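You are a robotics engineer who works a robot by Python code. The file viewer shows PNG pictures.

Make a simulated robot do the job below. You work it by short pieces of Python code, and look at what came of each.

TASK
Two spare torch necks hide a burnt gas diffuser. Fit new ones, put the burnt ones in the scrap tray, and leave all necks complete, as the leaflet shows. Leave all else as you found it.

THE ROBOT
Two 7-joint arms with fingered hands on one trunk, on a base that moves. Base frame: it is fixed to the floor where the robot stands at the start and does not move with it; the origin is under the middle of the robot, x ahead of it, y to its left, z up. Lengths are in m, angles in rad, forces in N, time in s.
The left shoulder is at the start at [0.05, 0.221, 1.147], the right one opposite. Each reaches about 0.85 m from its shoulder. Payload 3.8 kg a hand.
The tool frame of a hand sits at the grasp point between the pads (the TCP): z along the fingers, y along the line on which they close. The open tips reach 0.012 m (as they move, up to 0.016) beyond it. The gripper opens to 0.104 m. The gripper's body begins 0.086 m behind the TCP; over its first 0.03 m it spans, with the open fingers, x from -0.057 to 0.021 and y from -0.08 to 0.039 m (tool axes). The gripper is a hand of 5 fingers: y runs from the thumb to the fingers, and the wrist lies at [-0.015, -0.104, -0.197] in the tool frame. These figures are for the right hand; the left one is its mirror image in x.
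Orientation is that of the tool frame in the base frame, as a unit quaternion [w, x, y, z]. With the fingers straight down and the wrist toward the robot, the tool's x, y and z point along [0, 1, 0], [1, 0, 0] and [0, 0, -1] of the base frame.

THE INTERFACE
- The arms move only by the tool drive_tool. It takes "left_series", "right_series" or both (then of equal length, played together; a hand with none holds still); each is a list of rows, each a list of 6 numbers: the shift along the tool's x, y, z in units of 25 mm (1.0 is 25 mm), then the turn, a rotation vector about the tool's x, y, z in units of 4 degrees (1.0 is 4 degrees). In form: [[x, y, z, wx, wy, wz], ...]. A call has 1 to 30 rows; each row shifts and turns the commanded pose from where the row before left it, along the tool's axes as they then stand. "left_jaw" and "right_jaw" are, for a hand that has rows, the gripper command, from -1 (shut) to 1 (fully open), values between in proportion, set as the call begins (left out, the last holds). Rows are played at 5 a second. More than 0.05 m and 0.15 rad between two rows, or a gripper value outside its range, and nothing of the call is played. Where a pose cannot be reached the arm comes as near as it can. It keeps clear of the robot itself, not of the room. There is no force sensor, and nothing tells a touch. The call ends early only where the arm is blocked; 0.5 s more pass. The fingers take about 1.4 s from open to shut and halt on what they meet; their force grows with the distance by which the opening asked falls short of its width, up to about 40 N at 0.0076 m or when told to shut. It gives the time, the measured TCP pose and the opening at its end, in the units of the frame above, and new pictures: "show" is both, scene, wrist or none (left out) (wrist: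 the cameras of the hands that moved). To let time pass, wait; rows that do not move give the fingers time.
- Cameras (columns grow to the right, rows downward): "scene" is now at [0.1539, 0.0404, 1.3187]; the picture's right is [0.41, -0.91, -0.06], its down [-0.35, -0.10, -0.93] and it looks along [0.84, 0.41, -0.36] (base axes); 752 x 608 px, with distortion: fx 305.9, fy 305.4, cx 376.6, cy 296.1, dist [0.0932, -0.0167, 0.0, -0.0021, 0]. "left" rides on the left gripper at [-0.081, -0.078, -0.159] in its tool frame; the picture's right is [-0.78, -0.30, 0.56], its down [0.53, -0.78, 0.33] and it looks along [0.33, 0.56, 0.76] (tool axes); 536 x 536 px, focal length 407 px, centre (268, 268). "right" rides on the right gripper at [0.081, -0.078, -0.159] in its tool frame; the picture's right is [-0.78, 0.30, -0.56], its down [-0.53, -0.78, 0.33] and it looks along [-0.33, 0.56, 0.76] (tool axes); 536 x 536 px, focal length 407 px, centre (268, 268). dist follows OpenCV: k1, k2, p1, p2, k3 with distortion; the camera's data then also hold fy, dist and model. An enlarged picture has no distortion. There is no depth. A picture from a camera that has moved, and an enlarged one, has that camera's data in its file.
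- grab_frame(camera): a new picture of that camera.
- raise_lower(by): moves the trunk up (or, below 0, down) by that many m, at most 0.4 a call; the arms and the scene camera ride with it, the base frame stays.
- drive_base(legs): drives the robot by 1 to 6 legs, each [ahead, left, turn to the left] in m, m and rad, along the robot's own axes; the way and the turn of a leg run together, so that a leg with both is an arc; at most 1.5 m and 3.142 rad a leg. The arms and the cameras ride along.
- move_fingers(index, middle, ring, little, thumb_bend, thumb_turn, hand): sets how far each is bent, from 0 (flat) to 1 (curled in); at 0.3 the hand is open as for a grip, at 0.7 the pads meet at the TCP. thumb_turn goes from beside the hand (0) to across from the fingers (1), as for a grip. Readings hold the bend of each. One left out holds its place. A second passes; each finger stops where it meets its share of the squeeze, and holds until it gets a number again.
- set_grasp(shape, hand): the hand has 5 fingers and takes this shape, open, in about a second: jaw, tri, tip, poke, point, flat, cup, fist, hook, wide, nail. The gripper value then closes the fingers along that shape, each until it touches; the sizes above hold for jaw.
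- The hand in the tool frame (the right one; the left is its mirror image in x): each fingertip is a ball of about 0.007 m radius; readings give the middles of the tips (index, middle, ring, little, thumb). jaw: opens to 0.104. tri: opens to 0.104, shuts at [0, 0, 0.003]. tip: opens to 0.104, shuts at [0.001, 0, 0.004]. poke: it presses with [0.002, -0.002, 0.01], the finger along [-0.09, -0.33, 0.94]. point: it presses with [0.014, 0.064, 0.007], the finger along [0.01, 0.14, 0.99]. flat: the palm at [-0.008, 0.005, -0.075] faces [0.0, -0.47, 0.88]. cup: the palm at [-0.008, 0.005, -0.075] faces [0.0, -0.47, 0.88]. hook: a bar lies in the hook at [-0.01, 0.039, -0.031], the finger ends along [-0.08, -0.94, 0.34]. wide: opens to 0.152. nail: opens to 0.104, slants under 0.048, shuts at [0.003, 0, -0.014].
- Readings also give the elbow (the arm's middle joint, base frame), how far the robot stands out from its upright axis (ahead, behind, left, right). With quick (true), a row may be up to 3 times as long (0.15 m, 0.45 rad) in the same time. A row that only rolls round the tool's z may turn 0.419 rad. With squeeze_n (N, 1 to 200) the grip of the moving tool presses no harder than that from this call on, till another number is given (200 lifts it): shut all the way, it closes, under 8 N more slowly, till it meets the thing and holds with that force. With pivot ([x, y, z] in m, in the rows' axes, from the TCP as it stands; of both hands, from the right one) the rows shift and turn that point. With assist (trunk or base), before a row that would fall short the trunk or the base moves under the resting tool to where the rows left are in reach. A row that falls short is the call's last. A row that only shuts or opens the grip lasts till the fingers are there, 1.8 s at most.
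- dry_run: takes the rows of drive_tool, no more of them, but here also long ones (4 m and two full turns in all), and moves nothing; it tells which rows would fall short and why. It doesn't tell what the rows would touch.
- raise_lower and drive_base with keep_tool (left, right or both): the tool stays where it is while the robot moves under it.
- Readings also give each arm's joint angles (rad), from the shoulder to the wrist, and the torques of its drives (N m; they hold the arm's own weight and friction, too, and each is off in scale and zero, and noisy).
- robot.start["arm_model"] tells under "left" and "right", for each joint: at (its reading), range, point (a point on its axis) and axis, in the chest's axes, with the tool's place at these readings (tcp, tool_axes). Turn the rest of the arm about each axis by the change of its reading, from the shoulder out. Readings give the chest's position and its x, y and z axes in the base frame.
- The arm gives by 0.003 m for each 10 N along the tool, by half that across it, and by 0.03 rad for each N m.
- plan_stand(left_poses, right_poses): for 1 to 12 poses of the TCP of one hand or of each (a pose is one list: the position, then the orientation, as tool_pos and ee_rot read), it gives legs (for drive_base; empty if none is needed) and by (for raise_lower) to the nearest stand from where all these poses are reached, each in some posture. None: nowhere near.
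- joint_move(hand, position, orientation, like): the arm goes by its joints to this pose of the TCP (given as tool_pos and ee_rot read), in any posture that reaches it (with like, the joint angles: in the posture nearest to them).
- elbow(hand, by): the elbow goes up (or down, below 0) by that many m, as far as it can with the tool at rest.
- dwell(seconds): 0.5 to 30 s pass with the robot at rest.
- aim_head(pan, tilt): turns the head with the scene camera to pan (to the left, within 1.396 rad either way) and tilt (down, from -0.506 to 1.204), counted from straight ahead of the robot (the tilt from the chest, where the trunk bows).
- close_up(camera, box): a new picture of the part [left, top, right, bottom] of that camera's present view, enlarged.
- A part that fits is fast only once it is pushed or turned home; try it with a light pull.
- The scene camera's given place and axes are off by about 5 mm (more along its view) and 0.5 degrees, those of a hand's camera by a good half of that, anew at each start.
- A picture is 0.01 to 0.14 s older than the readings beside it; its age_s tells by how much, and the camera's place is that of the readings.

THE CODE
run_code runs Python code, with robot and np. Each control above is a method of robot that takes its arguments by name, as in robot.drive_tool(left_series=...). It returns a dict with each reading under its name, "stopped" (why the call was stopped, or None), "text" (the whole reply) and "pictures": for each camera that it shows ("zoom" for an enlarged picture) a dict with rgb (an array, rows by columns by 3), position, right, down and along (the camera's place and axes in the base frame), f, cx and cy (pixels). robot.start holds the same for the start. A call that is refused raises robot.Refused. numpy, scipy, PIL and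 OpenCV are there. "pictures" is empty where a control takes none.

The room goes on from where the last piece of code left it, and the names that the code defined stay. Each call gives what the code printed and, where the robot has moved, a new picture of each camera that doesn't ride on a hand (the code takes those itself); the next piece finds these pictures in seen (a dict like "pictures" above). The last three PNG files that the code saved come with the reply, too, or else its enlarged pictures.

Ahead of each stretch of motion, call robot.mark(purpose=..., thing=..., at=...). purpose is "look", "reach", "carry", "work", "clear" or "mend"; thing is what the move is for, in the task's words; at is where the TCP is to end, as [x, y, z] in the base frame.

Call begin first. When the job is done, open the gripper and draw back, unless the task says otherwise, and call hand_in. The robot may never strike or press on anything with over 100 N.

Request:
begin()

```text
The code runs in /workdir/runs/start0.
time: 0.0
left_tool_pos: [0.4035, 0.3226, 1.1697]
left_ee_rot: [0.0, 0.708, 0.707, 0.0]
left_width: 0.1038
left_shape: jaw
left_bend: [0.3, 0.3, 0.3, 0.3, 0.3, 0.97]
left_fingertips: [[-0.0062, 0.0579, 0.0028], [0.0109, 0.0589, 0.0043], [0.0283, 0.0606, -0.0003], [0.043, 0.0563, -0.0181], [-0.0002, -0.0592, 0.0028]]
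left_joint angles: [1.126, 1.164, -0.098, 2.14, 1.37, -1.991, 0.616]
left_joint torques: [8.96, 5.5, 5.52, -2.18, -0.35, 0.52, 0.05]
left_elbow: [0.1673, 0.4879, 1.1068]
right_tool_pos: [0.4722, -0.4513, 1.1286]
right_ee_rot: [-0.001, 0.708, 0.707, 0.0]
right_width: 0.1036
right_shape: jaw
right_bend: [0.3, 0.3, 0.3, 0.3, 0.3, 0.97]
right_fingertips: [[0.0061, 0.0576, 0.0028], [-0.011, 0.059, 0.0033], [-0.0287, 0.059, 0.0001], [-0.043, 0.0569, -0.0183], [-0.0004, -0.0594, 0.0014]]
right_joint angles: [0.901, 1.417, -0.138, 1.772, 1.415, -1.578, 0.22]
right_joint torques: [8.59, 9.18, 7.22, 0.43, -0.13, 0.76, -0.01]
right_elbow: [0.1043, -0.5072, 1.1319]
trunk travel left (down, up): [-0.225, 0.231]
robot x, y, heading: [-0.0044, -0.0018, -0.0]
stands out: [0.548, 0.316, 0.566, 0.572]
chest position: [0.0108, 0.0002, 1.1523]
chest axes: [[0.99, 0.0, -0.141], [0.0, 1.0, 0.0], [0.141, 0.0, 0.99]]
head pan, tilt: [0.431, 0.241]
at 0 s; pictures: scene
```

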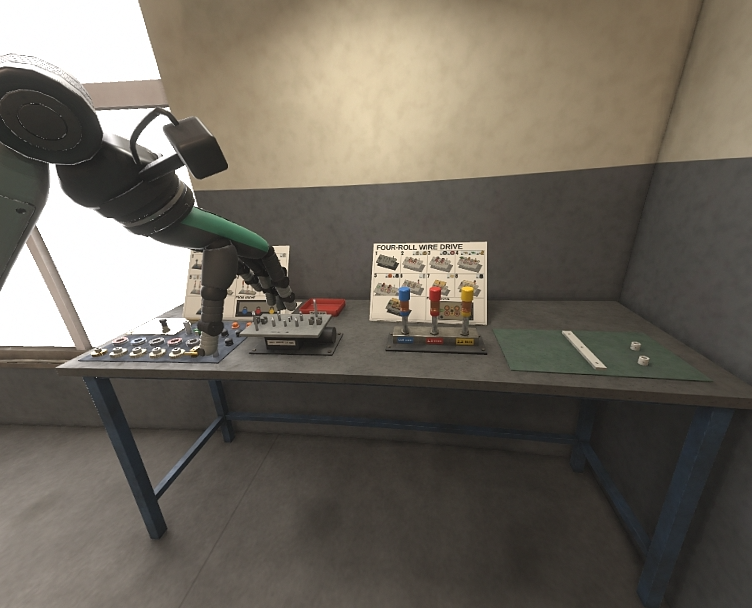

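```python
import json
from PIL import Image
print({k:(v if k not in('pictures',) else list(v.keys())) for k,v in robot.start.items() if k!='text'})
def save(p,name):
    Image.fromarray(np.asarray(p['rgb']).astype(np.uint8)).save(name)
r=robot.close_up(camera='scene',box=[360,230,500,360]); save(r['pictures']['zoom'],'a.png')
print({k:v for k,v in r['pictures']['zoom'].items() if k!='rgb'})
r=robot.close_up(camera='scene',box=[70,230,360,380]); save(r['pictures']['zoom'],'b.png')
r=robot.close_up(camera='scene',box=[480,290,720,400]); save(r['pictures']['zoom'],'c.png')
```

```text
{'stopped': None, 'time': 0.0, 'left_tool_pos': [0.4035, 0.3226, 1.1697], 'left_ee_rot': [0.0, 0.708, 0.707, 0.0], 'left_width': 0.1038, 'left_shape': 'jaw', 'left_bend': [0.3, 0.3, 0.3, 0.3, 0.3, 0.97], 'left_fingertips': [[-0.0062, 0.0579, 0.0028], [0.0109, 0.0589, 0.0043], [0.0283, 0.0606, -0.0003], [0.043, 0.0563, -0.0181], [-0.0002, -0.0592, 0.0028]], 'left_joint angles': [1.126, 1.164, -0.098, 2.14, 1.37, -1.991, 0.616], 'left_joint torques': [8.96, 5.5, 5.52, -2.18, -0.35, 0.52, 0.05], 'left_elbow': [0.1673, 0.4879, 1.1068], 'right_tool_pos': [0.4722, -0.4513, 1.1286], 'right_ee_rot': [-0.001, 0.708, 0.707, 0.0], 'right_width': 0.1036, 'right_shape': 'jaw', 'right_bend': [0.3, 0.3, 0.3, 0.3, 0.3, 0.97], 'right_fingertips': [[0.0061, 0.0576, 0.0028], [-0.011, 0.059, 0.0033], [-0.0287, 0.059, 0.0001], [-0.043, 0.0569, -0.0183], [-0.0004, -0.0594, 0.0014]], 'right_joint angles': [0.901, 1.417, -0.138, 1.772, 1.415, -1.578, 0.22], 'right_joint torques': [8.59, 9.18, 7.22, 0.43, -0.13, 0.76, -0.01], 'right_elbow': [0.1043, -0.5072, 1.1319], 'trunk travel left (down, up)': [-0.225, 0.231], 'robot x, y, heading': [-0.0044, -0.0018, -0.0], 'stands out': [0.548, 0.316, 0.566, 0.572], 'chest position':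 [0.0108, 0.0002, 1.1523], 'chest axes': [[0.99, 0.0, -0.141], [0.0, 1.0, 0.0], [0.141, 0.0, 0.99]], 'head pan, tilt': [0.431, 0.241], 'pictures': ['scene', 'right', 'left'], 'arm_model': {'left': {'at': [1.12609, 1.16396, -0.09826, 2.13925, 1.36991, -1.99194, 0.61593], 'range': [[-1.15192, 2.96706], [-0.40143, 2.56563], [-2.56563, 2.56563], [0.03491, 2.51327], [-2.86234, 2.86234], [-2.00713, 2.00713], [-3.00197, 3.00197]], 'point': [[0.0397, 0.1521, 0.0002], [0.0397, 0.2211, 0.0002], [0.071, 0.3016, -0.0147], [0.1591, 0.4882, -0.024], [0.201, 0.4551, 0.0711], [0.2539, 0.3376, 0.2531], [0.2928, 0.3376, 0.2142]], 'axis': [[0.0, -1.0, 0.0], [0.4301, 0.0, 0.9028], [-0.3573, -0.9184, 0.1702], [0.7829, -0.3938, -0.4816], [-0.2369, 0.5271, -0.8161], [-0.4075, -0.8165, -0.409], [-0.7081, -0.0004, 0.7061]], 'slides': [False, False, False, False, False, False, False], 'tcp': [0.385, 0.3226, 0.0725], 'tool_axes': [[-0.0006, 1.0, 0.0], [0.9901, 0.0006, 0.1405], [0.1405, 0.0001, -0.9901]]}, 'right': {'at': [0.90007, 1.41668, -0.13875, 1.77116, 1.41581, -1.5776, 0.21939], 'range': [[-1.15192, 2.96706], [-0.40143, 2.56563], [-2.56563, 2.56563], [0.03491, 2.51327], [-2.86234, 2.86234], [-2.00713, 2.00713], [-3.00197, 3.00197]], 'point': [[0.0397, -0.1521, 0.0002], [0.0397, -0.2211, 0.0002], [0.0503, -0.3076, -0.0081], [0.0962, -0.509, -0.0072], [0.1758, -0.5147, 0.0672], [0.3283, -0.4662, 0.2225], [0.3673, -0.4662, 0.1837]], 'axis': [[0.0, -1.0, 0.0], [-0.6214, 0.0, -0.7835], [0.1202, -0.9882, -0.0954], [-0.6808, -0.152, 0.7165], [0.6841, 0.2175, 0.6962], [0.1534, -0.9761, 0.1542], [0.7084, -0.0001, -0.7058]], 'slides': [False, False, False, False, False, False, False], 'tcp': [0.4596, -0.4512, 0.0419], 'tool_axes': [[0.0001, 1.0, 0.0], [0.99, -0.0001, 0.141], [0.141, -0.0001, -0.99]]}}}
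{'position': array([0.1539, 0.0404, 1.3187]), 'right': array([ 0.4132, -0.9087, -0.0589]), 'down': array([-0.351 , -0.0993, -0.9311]), 'along': array([ 0.8403,  0.4054, -0.3599]), 'f': 1428.6, 'cx': 129.8, 'cy': 307.7, 'age_s': 0.04}
at 0 s; pictures: a.png, b.png, c.png
```

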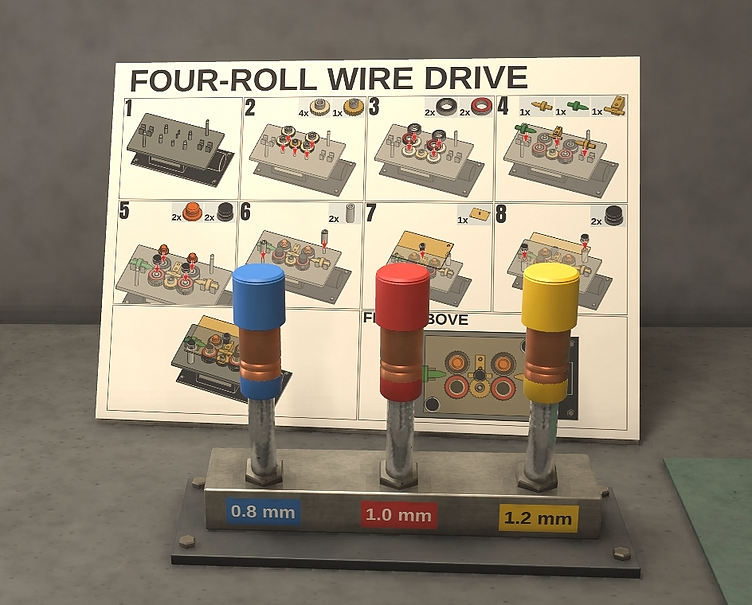

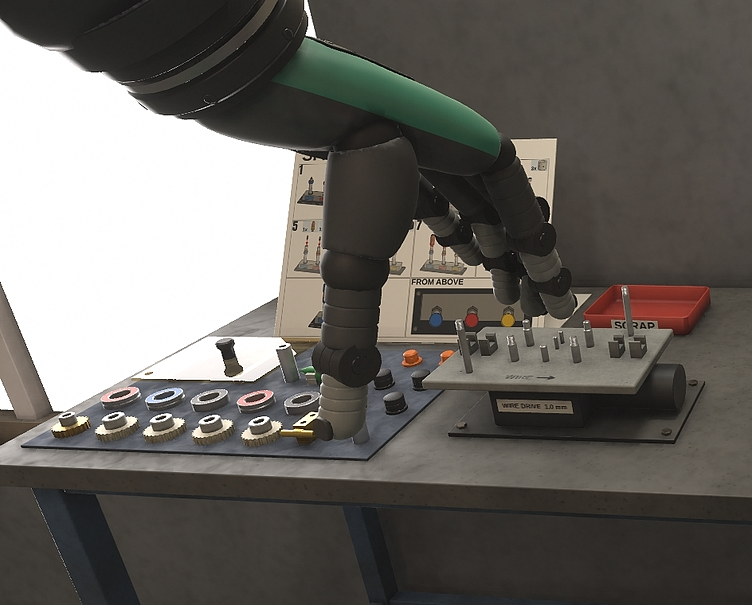

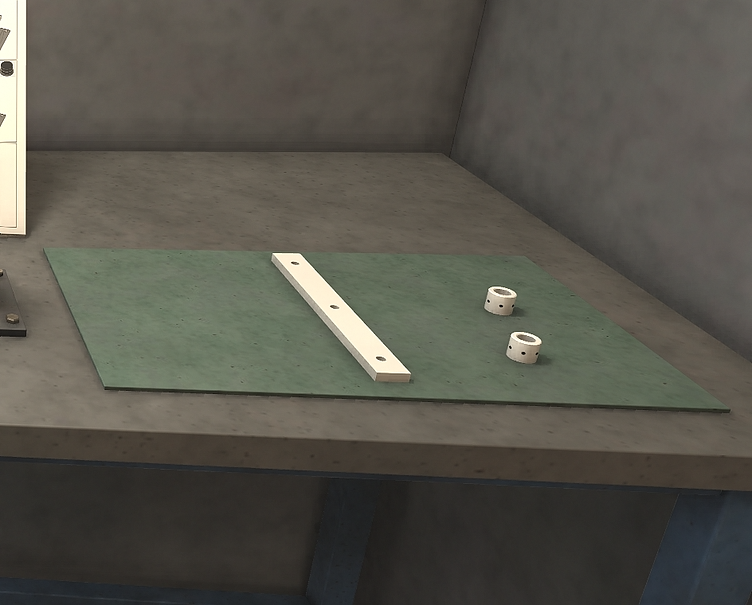

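```python
for c in ['left','right']:
    r=robot.grab_frame(camera=c); p=r['pictures'][c]; save(p,c+'.png')
    print({k:v for k,v in p.items() if k!='rgb'})
print({k:v for k,v in robot.start['pictures']['scene'].items() if k!='rgb'})
```

```text
{'position': array([0.3243, 0.2403, 1.3291]), 'right': array([-0.2963, -0.7763, -0.5563]), 'down': array([-0.7762,  0.5351, -0.3334]), 'along': array([ 0.5566,  0.333 , -0.7611]), 'f': 406.7, 'cx': 268.0, 'cy': 268.0, 'age_s': 0.039}
{'position': array([ 0.3932, -0.3703,  1.2878]), 'right': array([ 0.2969, -0.7759,  0.5566]), 'down': array([-0.7769, -0.5351, -0.3316]), 'along': array([ 0.5552, -0.334 , -0.7617]), 'f': 406.7, 'cx': 268.0, 'cy': 268.0, 'age_s': 0.043}
{'position': array([0.1539, 0.0404, 1.3187]), 'right': array([ 0.4132, -0.9087, -0.0589]), 'down': array([-0.351 , -0.0993, -0.9311]), 'along': array([ 0.8403,  0.4054, -0.3599]), 'f': 305.9, 'cx': 376.6, 'cy': 296.1, 'fy': 305.4, 'dist': array([ 0.0932, -0.0167,  0.    , -0.0021,  0.    ]), 'model': 'radial', 'age_s': 0.04}
at 0 s; pictures: left.png, right.png
```

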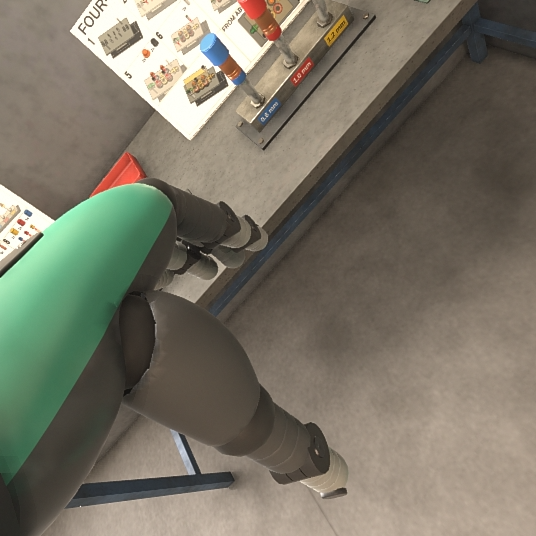

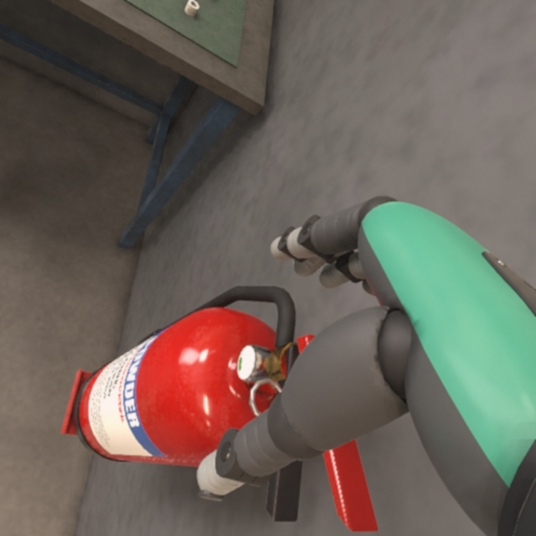

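```python
import cv2
from scipy.spatial.transform import Rotation as Rot
np.set_printoptions(precision=4,suppress=True,linewidth=150)
def ray(p,u,v):
    fx=p['f']; fy=p.get('fy',fx)
    if 'dist' in p:
        K=np.array([[fx,0,p['cx']],[0,fy,p['cy']],[0,0,1.]])
        x,y=cv2.undistortPointsIter(np.array([[[u,v]]],float),K,np.array(p['dist'],float),None,None,(3,100,1e-9))[0,0]
    else:
        x=(u-p['cx'])/fx; y=(v-p['cy'])/fy
    d=np.array(p['along'])+x*np.array(p['right'])+y*np.array(p['down'])
    return np.array(p['position'],float),d/np.linalg.norm(d)
def onz(p,u,v,z):
    o,d=ray(p,u,v); return o+d*(z-o[2])/d[2]
def proj(p,X):
    X=np.array(X,float)-np.array(p['position'])
    c=np.array([X@np.array(p['right']),X@np.array(p['down']),X@np.array(p['along'])])
    x,y=c[0]/c[2],c[1]/c[2]
    if 'dist' in p:
        k1,k2,p1,p2,k3=p['dist']; r2=x*x+y*y; g=1+k1*r2+k2*r2*r2+k3*r2**3
        x,y=x*g+2*p1*x*y+p2*(r2+2*x*x), y*g+p1*(r2+2*y*y)+2*p2*x*y
    return np.array([p['cx']+p['f']*x,p['cy']+p.get('fy',p['f'])*y])
def tri(*rays):
    A=np.zeros((3,3));b=np.zeros(3)
    for o,d in rays:
        M=np.eye(3)-np.outer(d,d);A+=M;b+=M@o
    X=np.linalg.solve(A,b)
    return X,[round(float(np.linalg.norm((np.eye(3)-np.outer(d,d))@(X-o))),4) for o,d in rays]
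S0=robot.start['pictures']['scene'];L0=robot.start['pictures']['left'];R0=robot.start['pictures']['right']
Z0=robot.close_up(camera='scene',box=[360,230,500,360])['pictures']['zoom']
print('blue cap top',tri(ray(Z0,258,270),ray(L0,208,41)))
print('plate FL',tri(ray(Z0,171,558),ray(L0,262,147)))
print('plate FR',tri(ray(Z0,641,571),ray(L0,375,15)))
print('diff',tri(ray(S0,644,359),ray(R0,193,6)))
print('table corner mat',tri(ray(S0,711,381),ray(R0,237,66)))
```

```text
blue cap top (array([0.9683, 0.3363, 1.0137]), [0.0079, 0.0079])
plate FL (array([0.9365, 0.3902, 0.811 ]), [0.0111, 0.0111])
plate FR (array([1.0221, 0.0947, 0.8098]), [0.0098, 0.0098])
diff (array([ 1.0847, -0.2648,  0.8317]), [0.0056, 0.0056])
table corner mat (array([ 1.0625, -0.3785,  0.8137]), [0.0068, 0.0068])
at 0 s; pictures: 007_zoom.png
```

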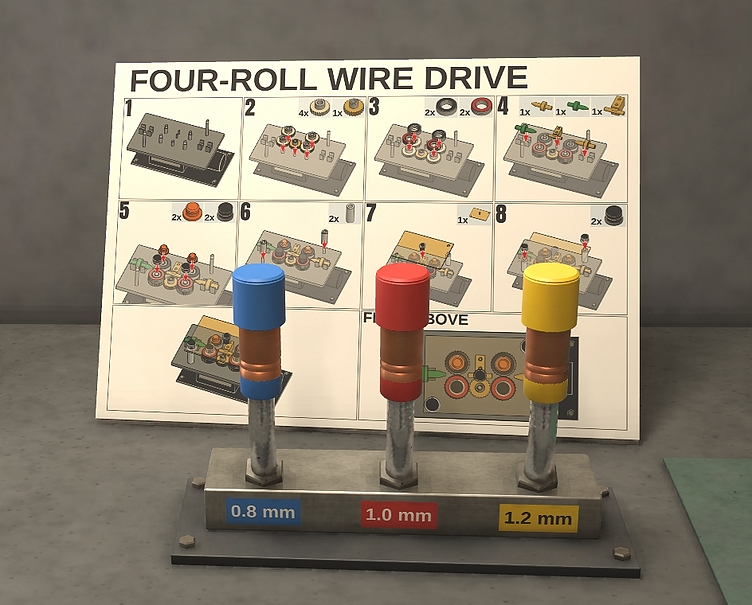

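```python
zt=0.81
for n,(u,v) in dict(FL=(56,368),FRish=(750,398),mid=(400,378),BR=(620,302),matFL=(511,371),matFR=(711,381),matBL=(494,331),matBR=(647,332),d1=(635,350),d2=(644,364),stripN=(600,368),stripF=(566,333),rackFL=(385,351),rackFR=(487,354),leafL=(369,321),leafR=(487,325),trayFL=(300,318),trayFR=(337,316),trayBR=(346,305),leaf2L=(183,319),leaf2R=(288,317),wdFL=(249,353),wdFR=(332,355)).items():
    print(n,onz(S0,u,v,zt))
r=robot.close_up(camera='scene',box=[180,235,300,330]); save(r['pictures']['zoom'],'a.png')
r=robot.close_up(camera='left',box=[0,170,100,280]); save(r['pictures']['zoom'],'b.png')
```

```text
FL [0.5194 1.3115 0.81  ]
FRish [ 1.0102 -0.4207  0.81  ]
mid [0.8004 0.2977 0.81  ]
BR [ 1.5387 -0.3082  0.81  ]
matFL [0.9339 0.0317 0.81  ]
matFR [ 1.0556 -0.3787  0.81  ]
matBL [1.1533 0.0921 0.81  ]
matBR [ 1.2921 -0.325   0.81  ]
d1 [ 1.1594 -0.2685  0.81  ]
d2 [ 1.0867 -0.2701  0.81  ]
stripN [ 1.0282 -0.1713  0.81  ]
stripF [ 1.2103 -0.114   0.81  ]
rackFL [0.9132 0.3895 0.81  ]
rackFR [0.9987 0.098  0.81  ]
leafL [1.0927 0.5322 0.81  ]
leafR [1.1918 0.118  0.81  ]
trayFL [1.0347 0.8118 0.81  ]
trayFR [1.0955 0.6766 0.81  ]
trayBR [1.2068 0.6988 0.81  ]
leaf2L [0.8852 1.279  0.81  ]
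leaf2R [1.0281 0.8662 0.81  ]
wdFL [0.7645 0.8031 0.81  ]
wdFR [0.8386 0.5377 0.81  ]
at 0 s; pictures: a.png, b.png
```

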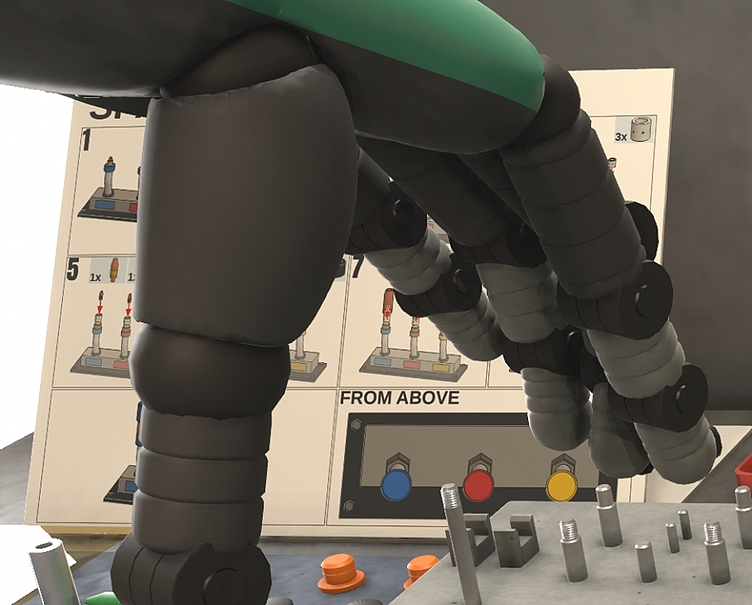

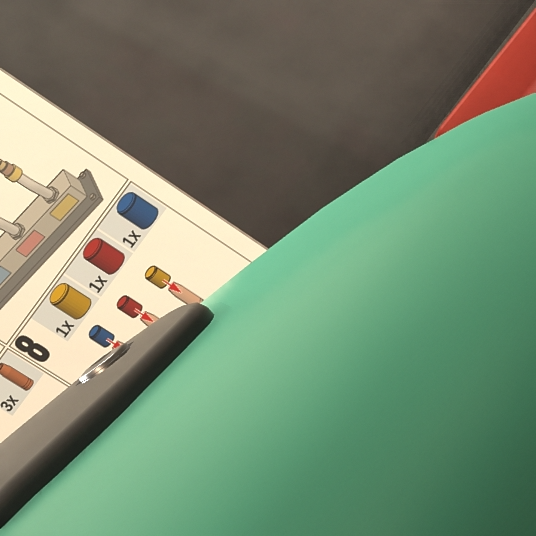

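```python
robot.mark(purpose='look',thing='leaflet of the spare torch necks',at=[0.30,0.42,1.17])
r=robot.drive_base(legs=[[0,0,0.283]])
print(r['text'])
S1=r['pictures']['scene']
print(proj(S1,[0.885,1.279,0.81]),proj(S1,[1.028,0.866,0.81]))
```

```text
time: 1.4
left_tool_pos: [0.3003, 0.4194, 1.1709]
left_ee_rot: [-0.001, 0.603, 0.798, 0.001]
left_width: 0.1038
left_shape: jaw
left_bend: [0.3, 0.3, 0.3, 0.3, 0.3, 0.97]
left_fingertips: [[-0.0062, 0.0579, 0.0028], [0.0109, 0.0589, 0.0043], [0.0283, 0.0606, -0.0003], [0.043, 0.0563, -0.0181], [-0.0002, -0.0592, 0.0028]]
left_joint angles: [1.126, 1.164, -0.098, 2.14, 1.37, -1.991, 0.616]
left_joint torques: [9.53, 5.07, 5.29, -2.34, -0.42, 0.45, 0.04]
left_elbow: [0.0271, 0.5142, 1.1062]
right_tool_pos: [0.5771, -0.3076, 1.1287]
right_ee_rot: [-0.001, 0.604, 0.797, 0.0]
right_width: 0.1035
right_shape: jaw
right_bend: [0.3, 0.3, 0.3, 0.3, 0.3, 0.97]
right_fingertips: [[0.0061, 0.0576, 0.0028], [-0.011, 0.059, 0.0033], [-0.0287, 0.059, 0.0001], [-0.043, 0.0569, -0.0183], [-0.0004, -0.0594, 0.0014]]
right_joint angles: [0.901, 1.415, -0.14, 1.772, 1.415, -1.578, 0.22]
right_joint torques: [8.07, 9.63, 7.43, 0.41, -0.07, 0.82, 0.01]
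right_elbow: [0.2415, -0.4614, 1.131]
trunk travel left (down, up): [-0.225, 0.231]
robot x, y, heading: [-0.0028, 0.0008, 0.273]
stands out: [0.548, 0.347, 0.566, 0.572]
chest position: [0.0109, 0.0028, 1.1525]
chest axes: [[0.9528, 0.2687, -0.141], [-0.2714, 0.9625, 0.0005], [0.1358, 0.0378, 0.99]]
head pan, tilt: [0.431, 0.241]
[290.8003 298.9059] [377.7366 307.2921]
at 1 s; pictures: scene
```

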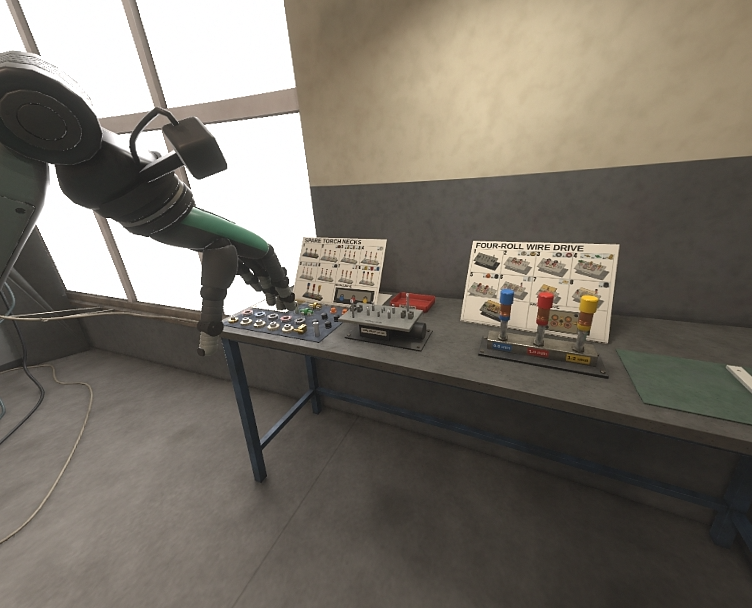

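```python
def zoom(cam,box,name=None,scale=1):
    p=robot.close_up(camera=cam,box=[int(b) for b in box])['pictures']['zoom']
    if name:
        im=Image.fromarray(np.asarray(p['rgb']).astype(np.uint8))
        if scale!=1: im=im.resize((int(im.width*scale),int(im.height*scale)),Image.LANCZOS)
        im.save(name)
    return p
z=zoom('scene',[288,230,394,312],'a.png',2)
z=zoom('scene',[296,240,346,285],'b.png',1.5)
z=zoom('scene',[338,240,388,285],'c.png',1.5)
```

```text
at 1 s; pictures: a.png, b.png, c.png
```

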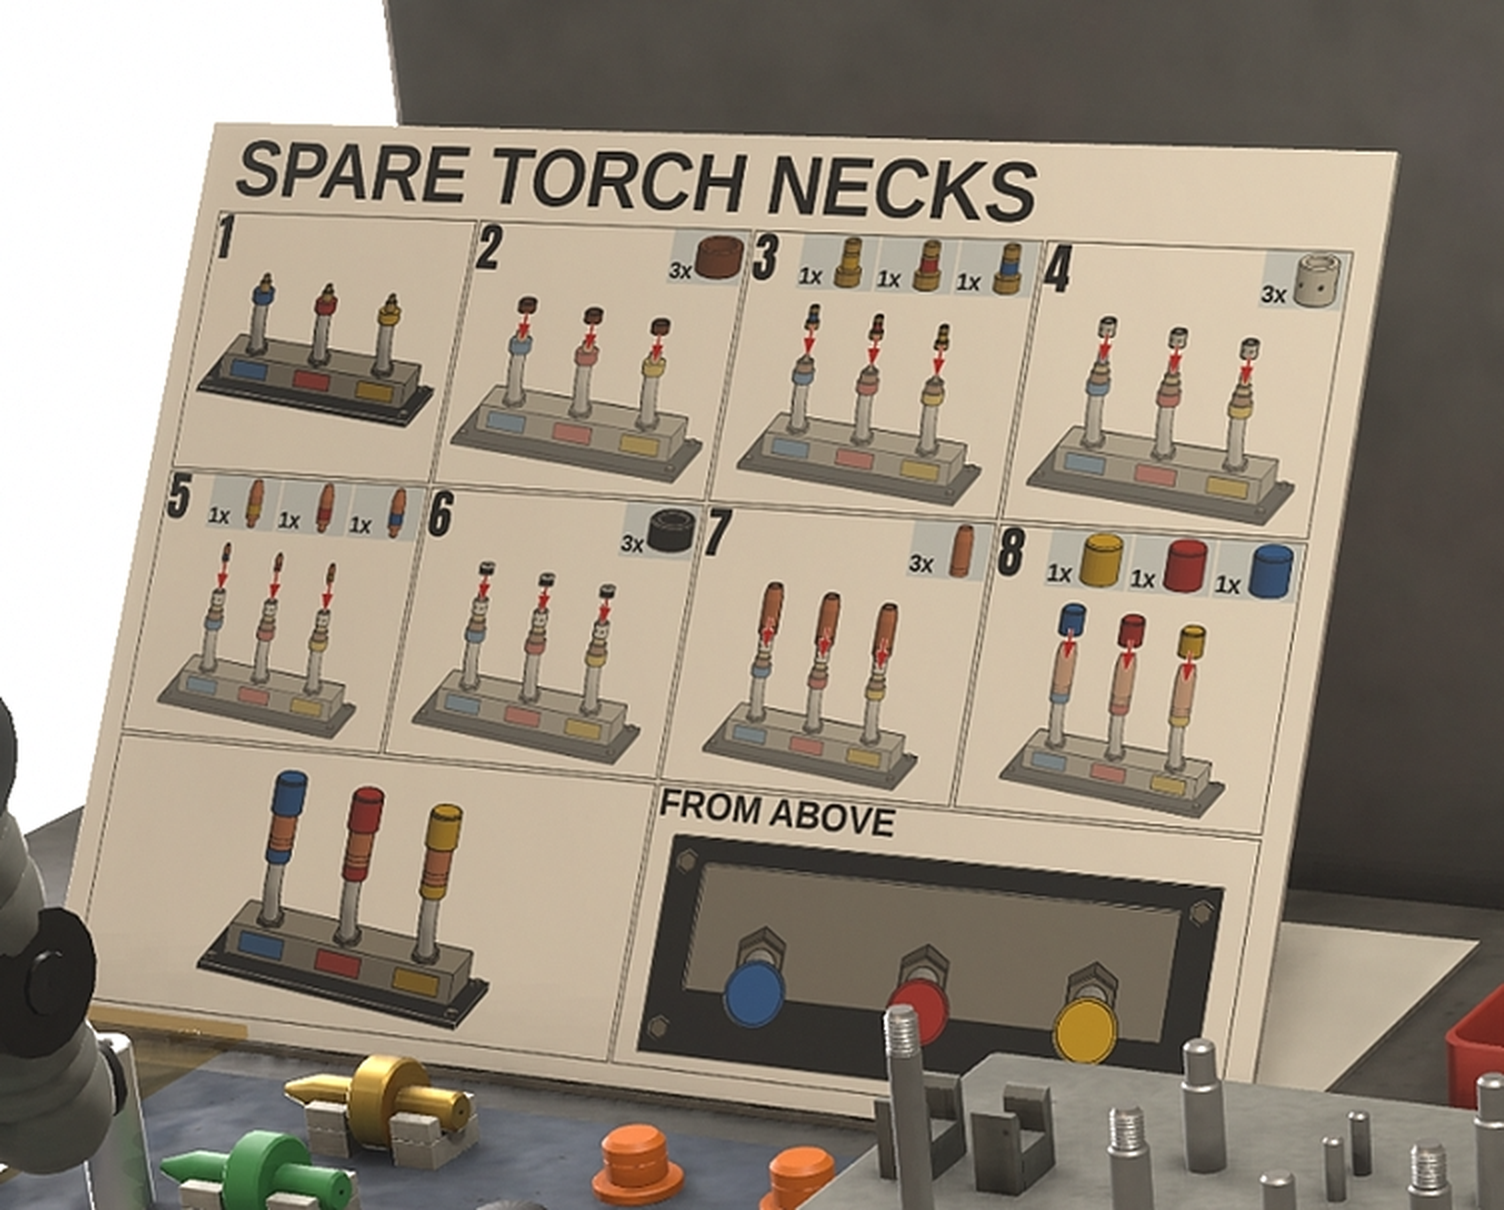

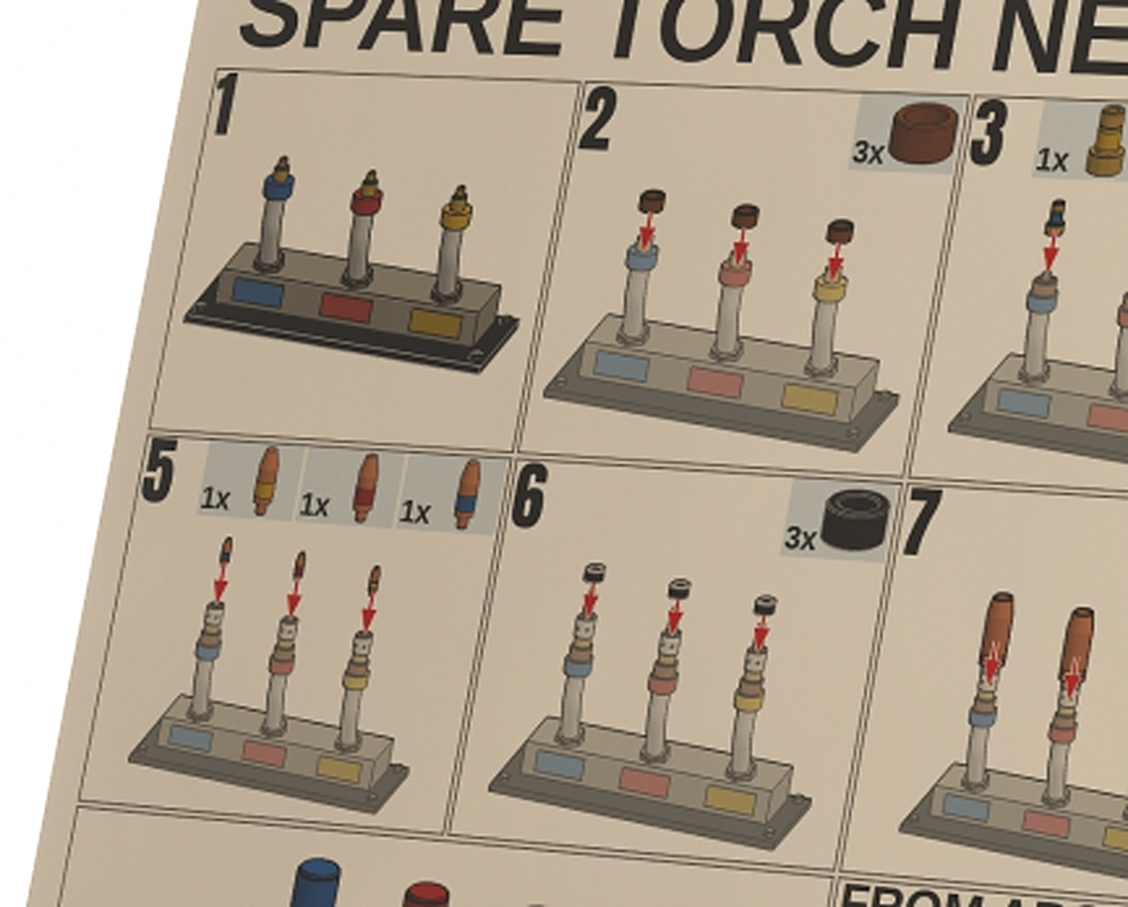

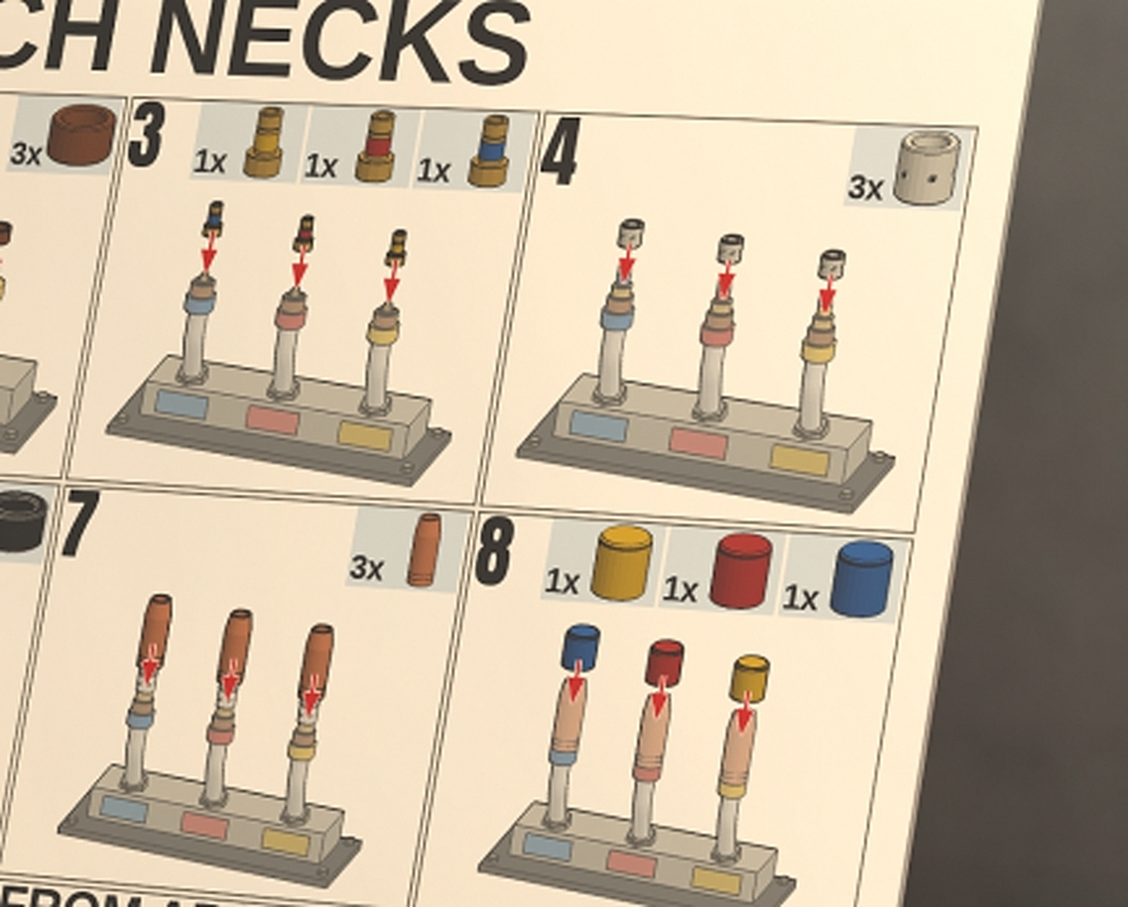

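```python
def grab(c,name=None):
    p=robot.grab_frame(camera=c)['pictures'][c]
    if name: save(p,name)
    return p
L1=grab('left','left.png');R1=grab('right','right.png')
Z1=zoom('scene',[470,275,620,390],'a.png',1.5)
TH=0.283
Wm=np.array([[np.cos(TH),-np.sin(TH),0],[np.sin(TH),np.cos(TH),0],[0,0,1]])
def toW(p): return Wm.T@np.array(p,float)
def toB(p): return Wm@np.array(p,float)
print(toW(onz(R0,263,105,0.81)),toW(onz(R0,272,0,0.81)))
```

```text
[ 0.8739 -0.7259  0.81  ] [ 1.1899 -0.7215  0.81  ]
at 1 s; pictures: left.png, right.png, a.png
```

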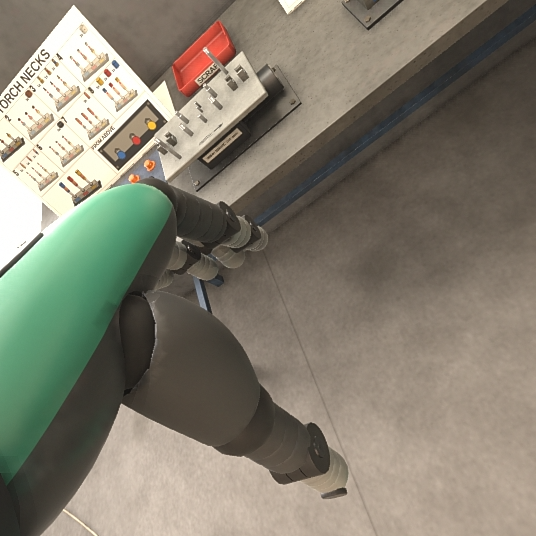

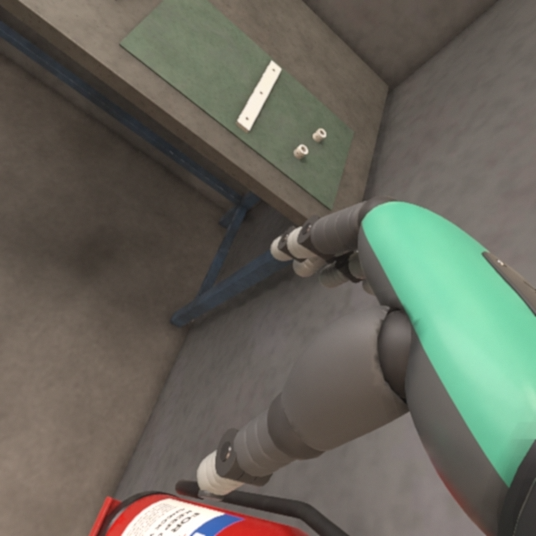

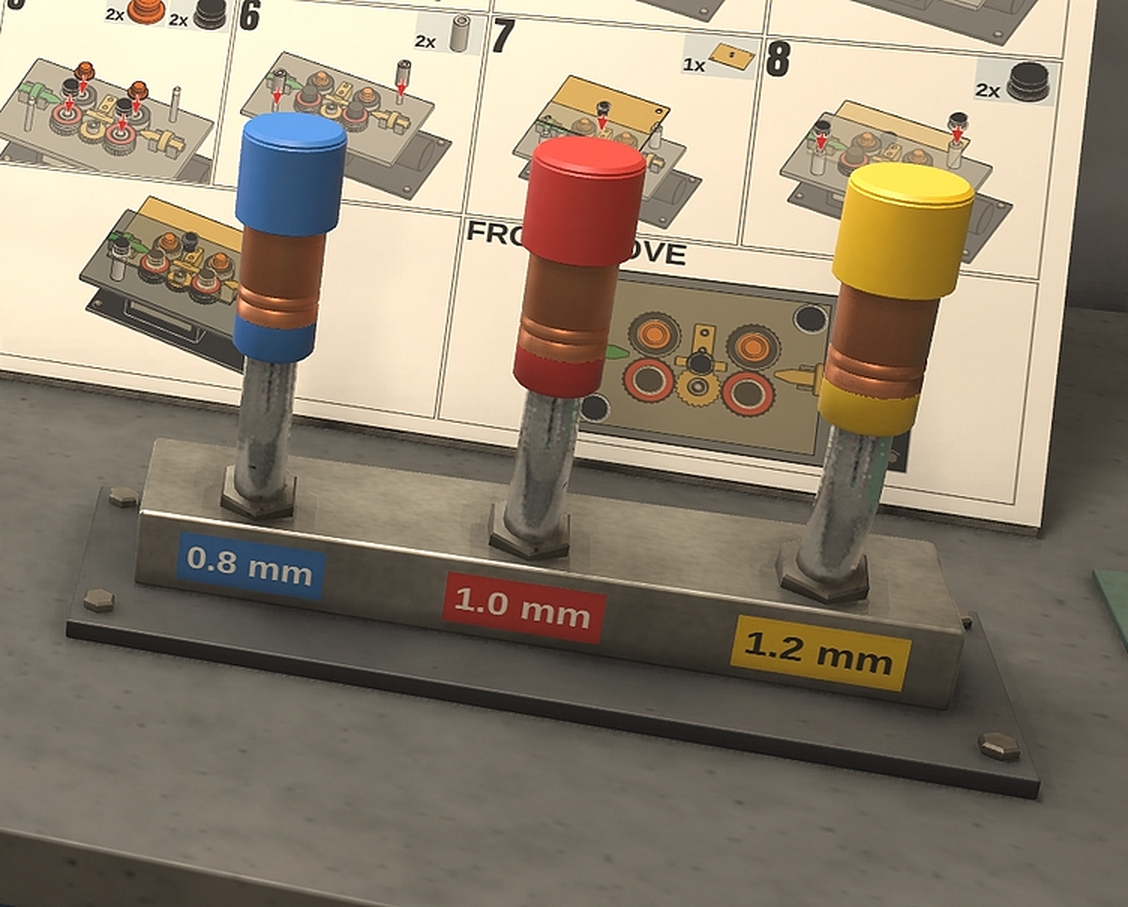

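```python
print('ext foot',[toW(x) if i==0 else x for i,x in enumerate(tri(ray(R0,80,370),ray(R1,108,497)))])
for n,a,b in [('d_far',(635,345),(320,132)),('d_near',(644,359),(302,149)),('matFL',(511,371),(120,44)),('matFR',(711,381),(331,209)),('matBR',(647,332),(354,132))]:
    X,e=tri(ray(S0,*a),ray(R1,*b));print(n,toW(X),e)
for n,a,b in [('trayFR',(433,303),(235,50)),('trayBR',(436,297),(219,20))]:
    X,e=tri(ray(S1,*a),ray(L1,*b));print(n,toW(X),e)
for px in [(235,50),(219,20),(173,68),(186,96)]: print(toW(onz(L1,*px,0.835)))
AM=robot.start['arm_model']
def fk(hand,q,full=False):
    m=AM[hand];R=np.eye(3);t=np.zeros(3);pts=[];axs=[]
    for i in range(7):
        a=np.array(m['axis'][i]);a=a/np.linalg.norm(a);p=np.array(m['point'][i])
        pts.append(R@p+t);axs.append(R@a)
        Ri=Rot.from_rotvec(a*(q[i]-m['at'][i])).as_matrix()
        t=t+R@(p-Ri@p);R=R@Ri
    T=np.array(m['tool_axes']).T
    if full: return R@np.array(m['tcp'])+t,R@T,np.array(pts),np.array(axs)
    return R@np.array(m['tcp'])+t,R@T
from scipy.optimize import least_squares
def ik(hand,p,R,q0):
    rg=np.array(AM[hand]['range']);q0=np.clip(q0,rg[:,0]+1e-3,rg[:,1]-1e-3)
    def f(q):
        pp,RR=fk(hand,q);return np.r_[(pp-p)*10,Rot.from_matrix(RR@R.T).as_rotvec()*2,0.01*(q-q0)]
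    s=least_squares(f,q0,bounds=(rg[:,0],rg[:,1]))
    return s.x,np.linalg.norm(s.fun[:3])/10,np.linalg.norm(s.fun[3:6])/2
Rdown=np.array([[0,1,0],[1,0,0],[0,0,-1.]]).T
def Rz(a): return Rot.from_rotvec([0,0,a]).as_matrix()
def Ry(a): return Rot.from_rotvec([0,a,0]).as_matrix()
def Rx(a): return Rot.from_rotvec([a,0,0]).as_matrix()
print(fk('right',AM['right']['at']))
Rc=np.array(robot.start['chest axes']).T
for bu,bv,cz in [(0.52,-0.05,1.25),(0.52,-0.05,1.33),(0.56,-0.05,1.3)]:
    print('stand',bu,bv,cz)
    for hand,n,p,yaw,tilt in [('right','blue hi',(0.98,0.06,1.09),0.5,0.17),('right','blue',(0.99,0.06,0.96),0.5,0.17),('right','blue y0',(0.98,0.06,1.09),0,0.17),('right','yel',(0.98,-0.11,1.09),0.5,0.17),('right','matnear',(0.94,-0.27,0.82),0.5,0),('right','matfar',(1.1,-0.35,0.82),0.5,0),('right','diff',(1.04,-0.58,0.82),0.5,0),('right','diff y0',(1.04,-0.58,0.82),0,0),('left','yel',(0.98,-0.11,1.02),-0.5,0.17),('left','tray',(1.28,0.41,0.84),0.2,0.5)]:
        R=Ry(-tilt)@Rz(yaw)@Rdown
        q,e,er=ik(hand,Rc.T@(np.array(p)-[bu+0.014,bv,cz]),Rc.T@R,np.array(AM[hand]['at']))
        print('  ',hand,n,np.round(q,2),round(e,4),round(er,3))
```

```text
ext foot [array([ 0.3903, -0.5713,  0.5902]), [0.0001, 0.0001]]
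d_far [ 1.0493 -0.5801  0.829 ] [0.0085, 0.0085]
d_near [ 0.9748 -0.5586  0.8297] [0.008, 0.008]
matFL [ 0.9218 -0.2323  0.8064] [0.0064, 0.0064]
matFR [ 0.9277 -0.6684  0.8046] [0.0074, 0.0074]
matBR [ 1.1264 -0.652   0.8305] [0.0078, 0.0078]
trayFR [1.2866 0.3299 0.8219] [0.0107, 0.0107]
trayBR [1.4009 0.3344 0.8234] [0.0104, 0.0104]
[1.2432 0.3316 0.835 ]
[1.3994 0.3308 0.835 ]
[1.3941 0.4959 0.835 ]
[1.2472 0.4875 0.835 ]
(array([ 0.4596, -0.4512,  0.0419]), array([[ 0.0001,  0.99  ,  0.141 ],
       [ 1.    , -0.0001, -0.0001],
       [ 0.    ,  0.141 , -0.99  ]]))
stand 0.52 -0.05 1.25
   right blue hi [ 1.2   0.16 -1.07  1.96  0.48 -1.67  0.8 ] 0.0 0.0
   right blue [ 0.89  0.2  -1.13  1.88  0.2  -1.42  0.74] 0.0 0.0
   right blue y0 [ 1.24  0.02 -1.15  1.87  0.28 -1.95  1.24] 0.0 0.0
   right yel [ 0.99  0.68 -0.76  2.31  0.72 -1.57  0.62] 0.0 0.0
   right matnear [ 0.12  1.07 -0.52  2.07  0.7  -0.77  0.28] 0.0 0.0
   right matfar [ 0.62  0.79 -0.58  1.38  1.11 -0.87 -0.34] 0.0 0.0
   right diff [ 0.52  0.91 -0.18  0.94  1.5  -1.05 -1.09] 0.0 0.0
   right diff y0 [ 0.31  1.08 -0.3   1.26  1.26 -0.7  -0.21] 0.0 0.0
   left yel [ 1.01  0.36 -1.09  2.08  0.39 -1.53  0.77] 0.0 0.0
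   left tray [ 1.21  0.47 -1.58  0.19  0.48  0.15  1.27] 0.0111 0.02
stand 0.52 -0.05 1.33
   right blue hi [ 1.    0.19 -1.12  1.95  0.29 -1.54  0.77] 0.0 0.0
   right blue [ 0.73  0.2  -1.14  1.76  0.05 -1.24  0.72] 0.0 0.0
   right blue y0 [ 1.04  0.06 -1.21  1.86  0.1  -1.83  1.24] 0.0 0.0
   right yel [ 0.75  0.71 -0.8   2.29  0.51 -1.4   0.58] 0.0 0.0
   right matnear [ 0.09  0.9  -0.57  1.85  0.62 -0.65  0.15] 0.0 0.0
   right matfar [ 0.61  0.66 -0.6   1.12  1.14 -0.73 -0.53] 0.0 0.0
   right diff [ 0.71  0.73 -0.2   0.5   1.46 -0.99 -1.41] 0.0 0.0
   right diff y0 [ 0.4   0.88 -0.34  0.98  1.28 -0.61 -0.45] 0.0 0.0
   left yel [ 0.84  0.38 -1.14  2.01  0.22 -1.37  0.76] 0.0 0.0
   left tray [ 1.05  0.42 -0.98  0.19  0.47  0.14  0.72] 0.0479 0.064
stand 0.56 -0.05 1.3
   right blue hi [ 1.05  0.18 -1.15  2.08  0.33 -1.68  0.85] 0.0 0.0
   right blue [ 0.73  0.23 -1.19  1.92  0.04 -1.38  0.78] 0.0 0.0
   right blue y0 [ 1.09  0.04 -1.24  1.97  0.15 -1.98  1.29] 0.0 0.0
   right yel [ 0.79  0.74 -0.79  2.44  0.56 -1.52  0.66] 0.0 0.0
   right matnear [-0.08  1.02 -0.47  2.05  0.55 -0.66  0.28] 0.0 0.0
   right matfar [ 0.47  0.83 -0.58  1.42  1.1  -0.74 -0.34] 0.0 0.0
   right diff [ 0.34  0.88 -0.09  0.97  1.54 -0.98 -1.17] 0.0 0.0
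   right diff y0 [ 0.14  1.06 -0.25  1.27  1.3  -0.57 -0.26] 0.0 0.0
   left yel [ 0.87  0.4  -1.17  2.16  0.23 -1.5   0.83] 0.0 0.0
   left tray [ 1.08  0.48 -1.3   0.2   0.49  0.21  1.01] 0.0046 0.009
at 1 s; pictures: none, as the robot has not moved
```

```python
robot.mark(purpose='reach',thing='spare torch necks',at=list(map(float,toB([1.01,-0.42,1.26]))))
r=robot.raise_lower(by=0.13)
x,y,h=r['robot x, y, heading']
tgt=toB([0.54,0.03,0]);d=Rz(h).T@(tgt-np.array([x,y,0]))
print(d,TH-h,r['chest position'],r['chest axes'])
r=robot.drive_base(legs=[[float(d[0]),float(d[1]),float(TH-h)]])
print(r['stopped'],r['robot x, y, heading'])
robot.mark(purpose='look',thing='spare torch necks and mat',at=r['right_tool_pos'])
r=robot.aim_head(pan=-0.25,tilt=0.68)
print(r['text']);ST=r
S2=r['pictures']['scene'];print({k:v for k,v in S2.items() if k!='rgb'})
```

```text
[0.5422 0.0339 0.    ] 0.009999999999999953 [-0.0206, -0.0059, 1.286] [[0.9624, 0.2702, -0.0281], [-0.2703, 0.9628, 0.0], [0.0271, 0.0076, 0.9996]]
None [0.4954, 0.1796, 0.293]
time: 9.7
left_tool_pos: [0.7873, 0.6052, 1.3001]
left_ee_rot: [-0.001, 0.596, 0.803, -0.001]
left_width: 0.1038
left_shape: jaw
left_bend: [0.3, 0.3, 0.3, 0.3, 0.3, 0.97]
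left_fingertips: [[-0.0062, 0.0579, 0.0028], [0.0109, 0.0589, 0.0043], [0.0283, 0.0606, -0.0003], [0.043, 0.0563, -0.0181], [-0.0002, -0.0592, 0.0028]]
left_joint angles: [1.073, 1.126, -0.22, 2.061, 1.293, -1.944, 0.576]
left_joint torques: [9.99, 4.96, 5.92, -1.75, -0.33, 0.56, 0.05]
left_elbow: [0.4943, 0.682, 1.2433]
right_tool_pos: [1.0771, -0.1162, 1.2584]
right_ee_rot: [0.0, 0.596, 0.803, 0.002]
right_width: 0.1035
right_shape: jaw
right_bend: [0.3, 0.3, 0.3, 0.3, 0.3, 0.97]
right_fingertips: [[0.0061, 0.0576, 0.0028], [-0.011, 0.059, 0.0033], [-0.0287, 0.059, 0.0001], [-0.043, 0.0569, -0.0183], [-0.0004, -0.0594, 0.0014]]
right_joint angles: [0.911, 1.199, -0.169, 1.676, 1.22, -1.684, 0.162]
right_joint torques: [10.18, 7.76, 6.4, 1.62, -0.11, 0.76, 0.04]
right_elbow: [0.7524, -0.2564, 1.2401]
trunk travel left (down, up): [-0.356, 0.1]
robot x, y, heading: [0.4954, 0.1796, 0.293]
stands out: [0.548, 0.383, 0.56, 0.558]
chest position: [0.4746, 0.1743, 1.2842]
chest axes: [[0.9571, 0.2883, -0.0282], [-0.2885, 0.9575, 0.0], [0.027, 0.0082, 0.9996]]
head pan, tilt: [-0.25, 0.679]
{'position': array([0.5949, 0.1872, 1.4257]), 'right': array([ 0.0429, -0.9991,  0.007 ]), 'down': array([-0.6487, -0.0332, -0.7603]), 'along': array([ 0.7598,  0.0281, -0.6495]), 'f': 305.9, 'cx': 376.6, 'cy': 296.1, 'fy': 305.4, 'dist': array([ 0.0932, -0.0167,  0.    , -0.0021,  0.    ]), 'model': 'radial', 'age_s': 0.023}
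at 10 s; pictures: scene
```

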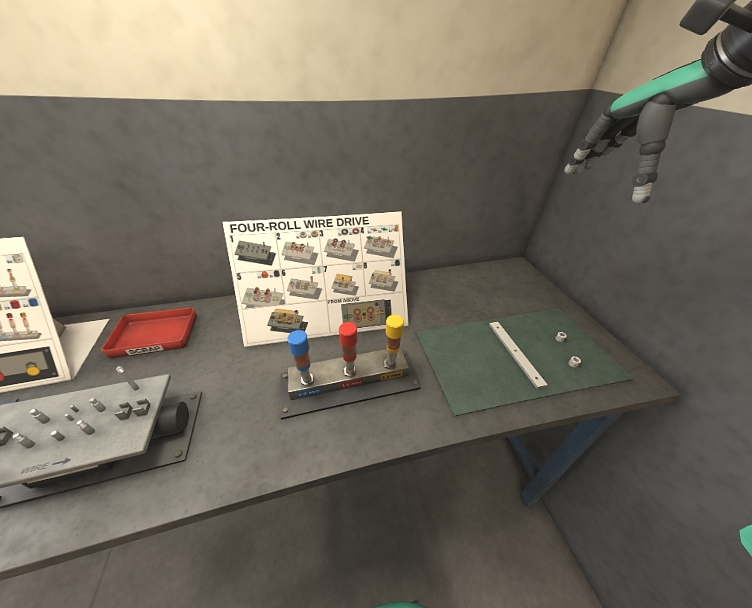

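```python
Z2=zoom('scene',[275,305,425,425],'a.png',2)
Z2m=zoom('scene',[475,305,600,405],'b.png',1.5)
L2=grab('left');R2=grab('right')
Image.fromarray(np.hstack([L2['rgb'],R2['rgb']]).astype(np.uint8)).save('c.png')
```

```text
at 10 s; pictures: a.png, b.png, c.png
```

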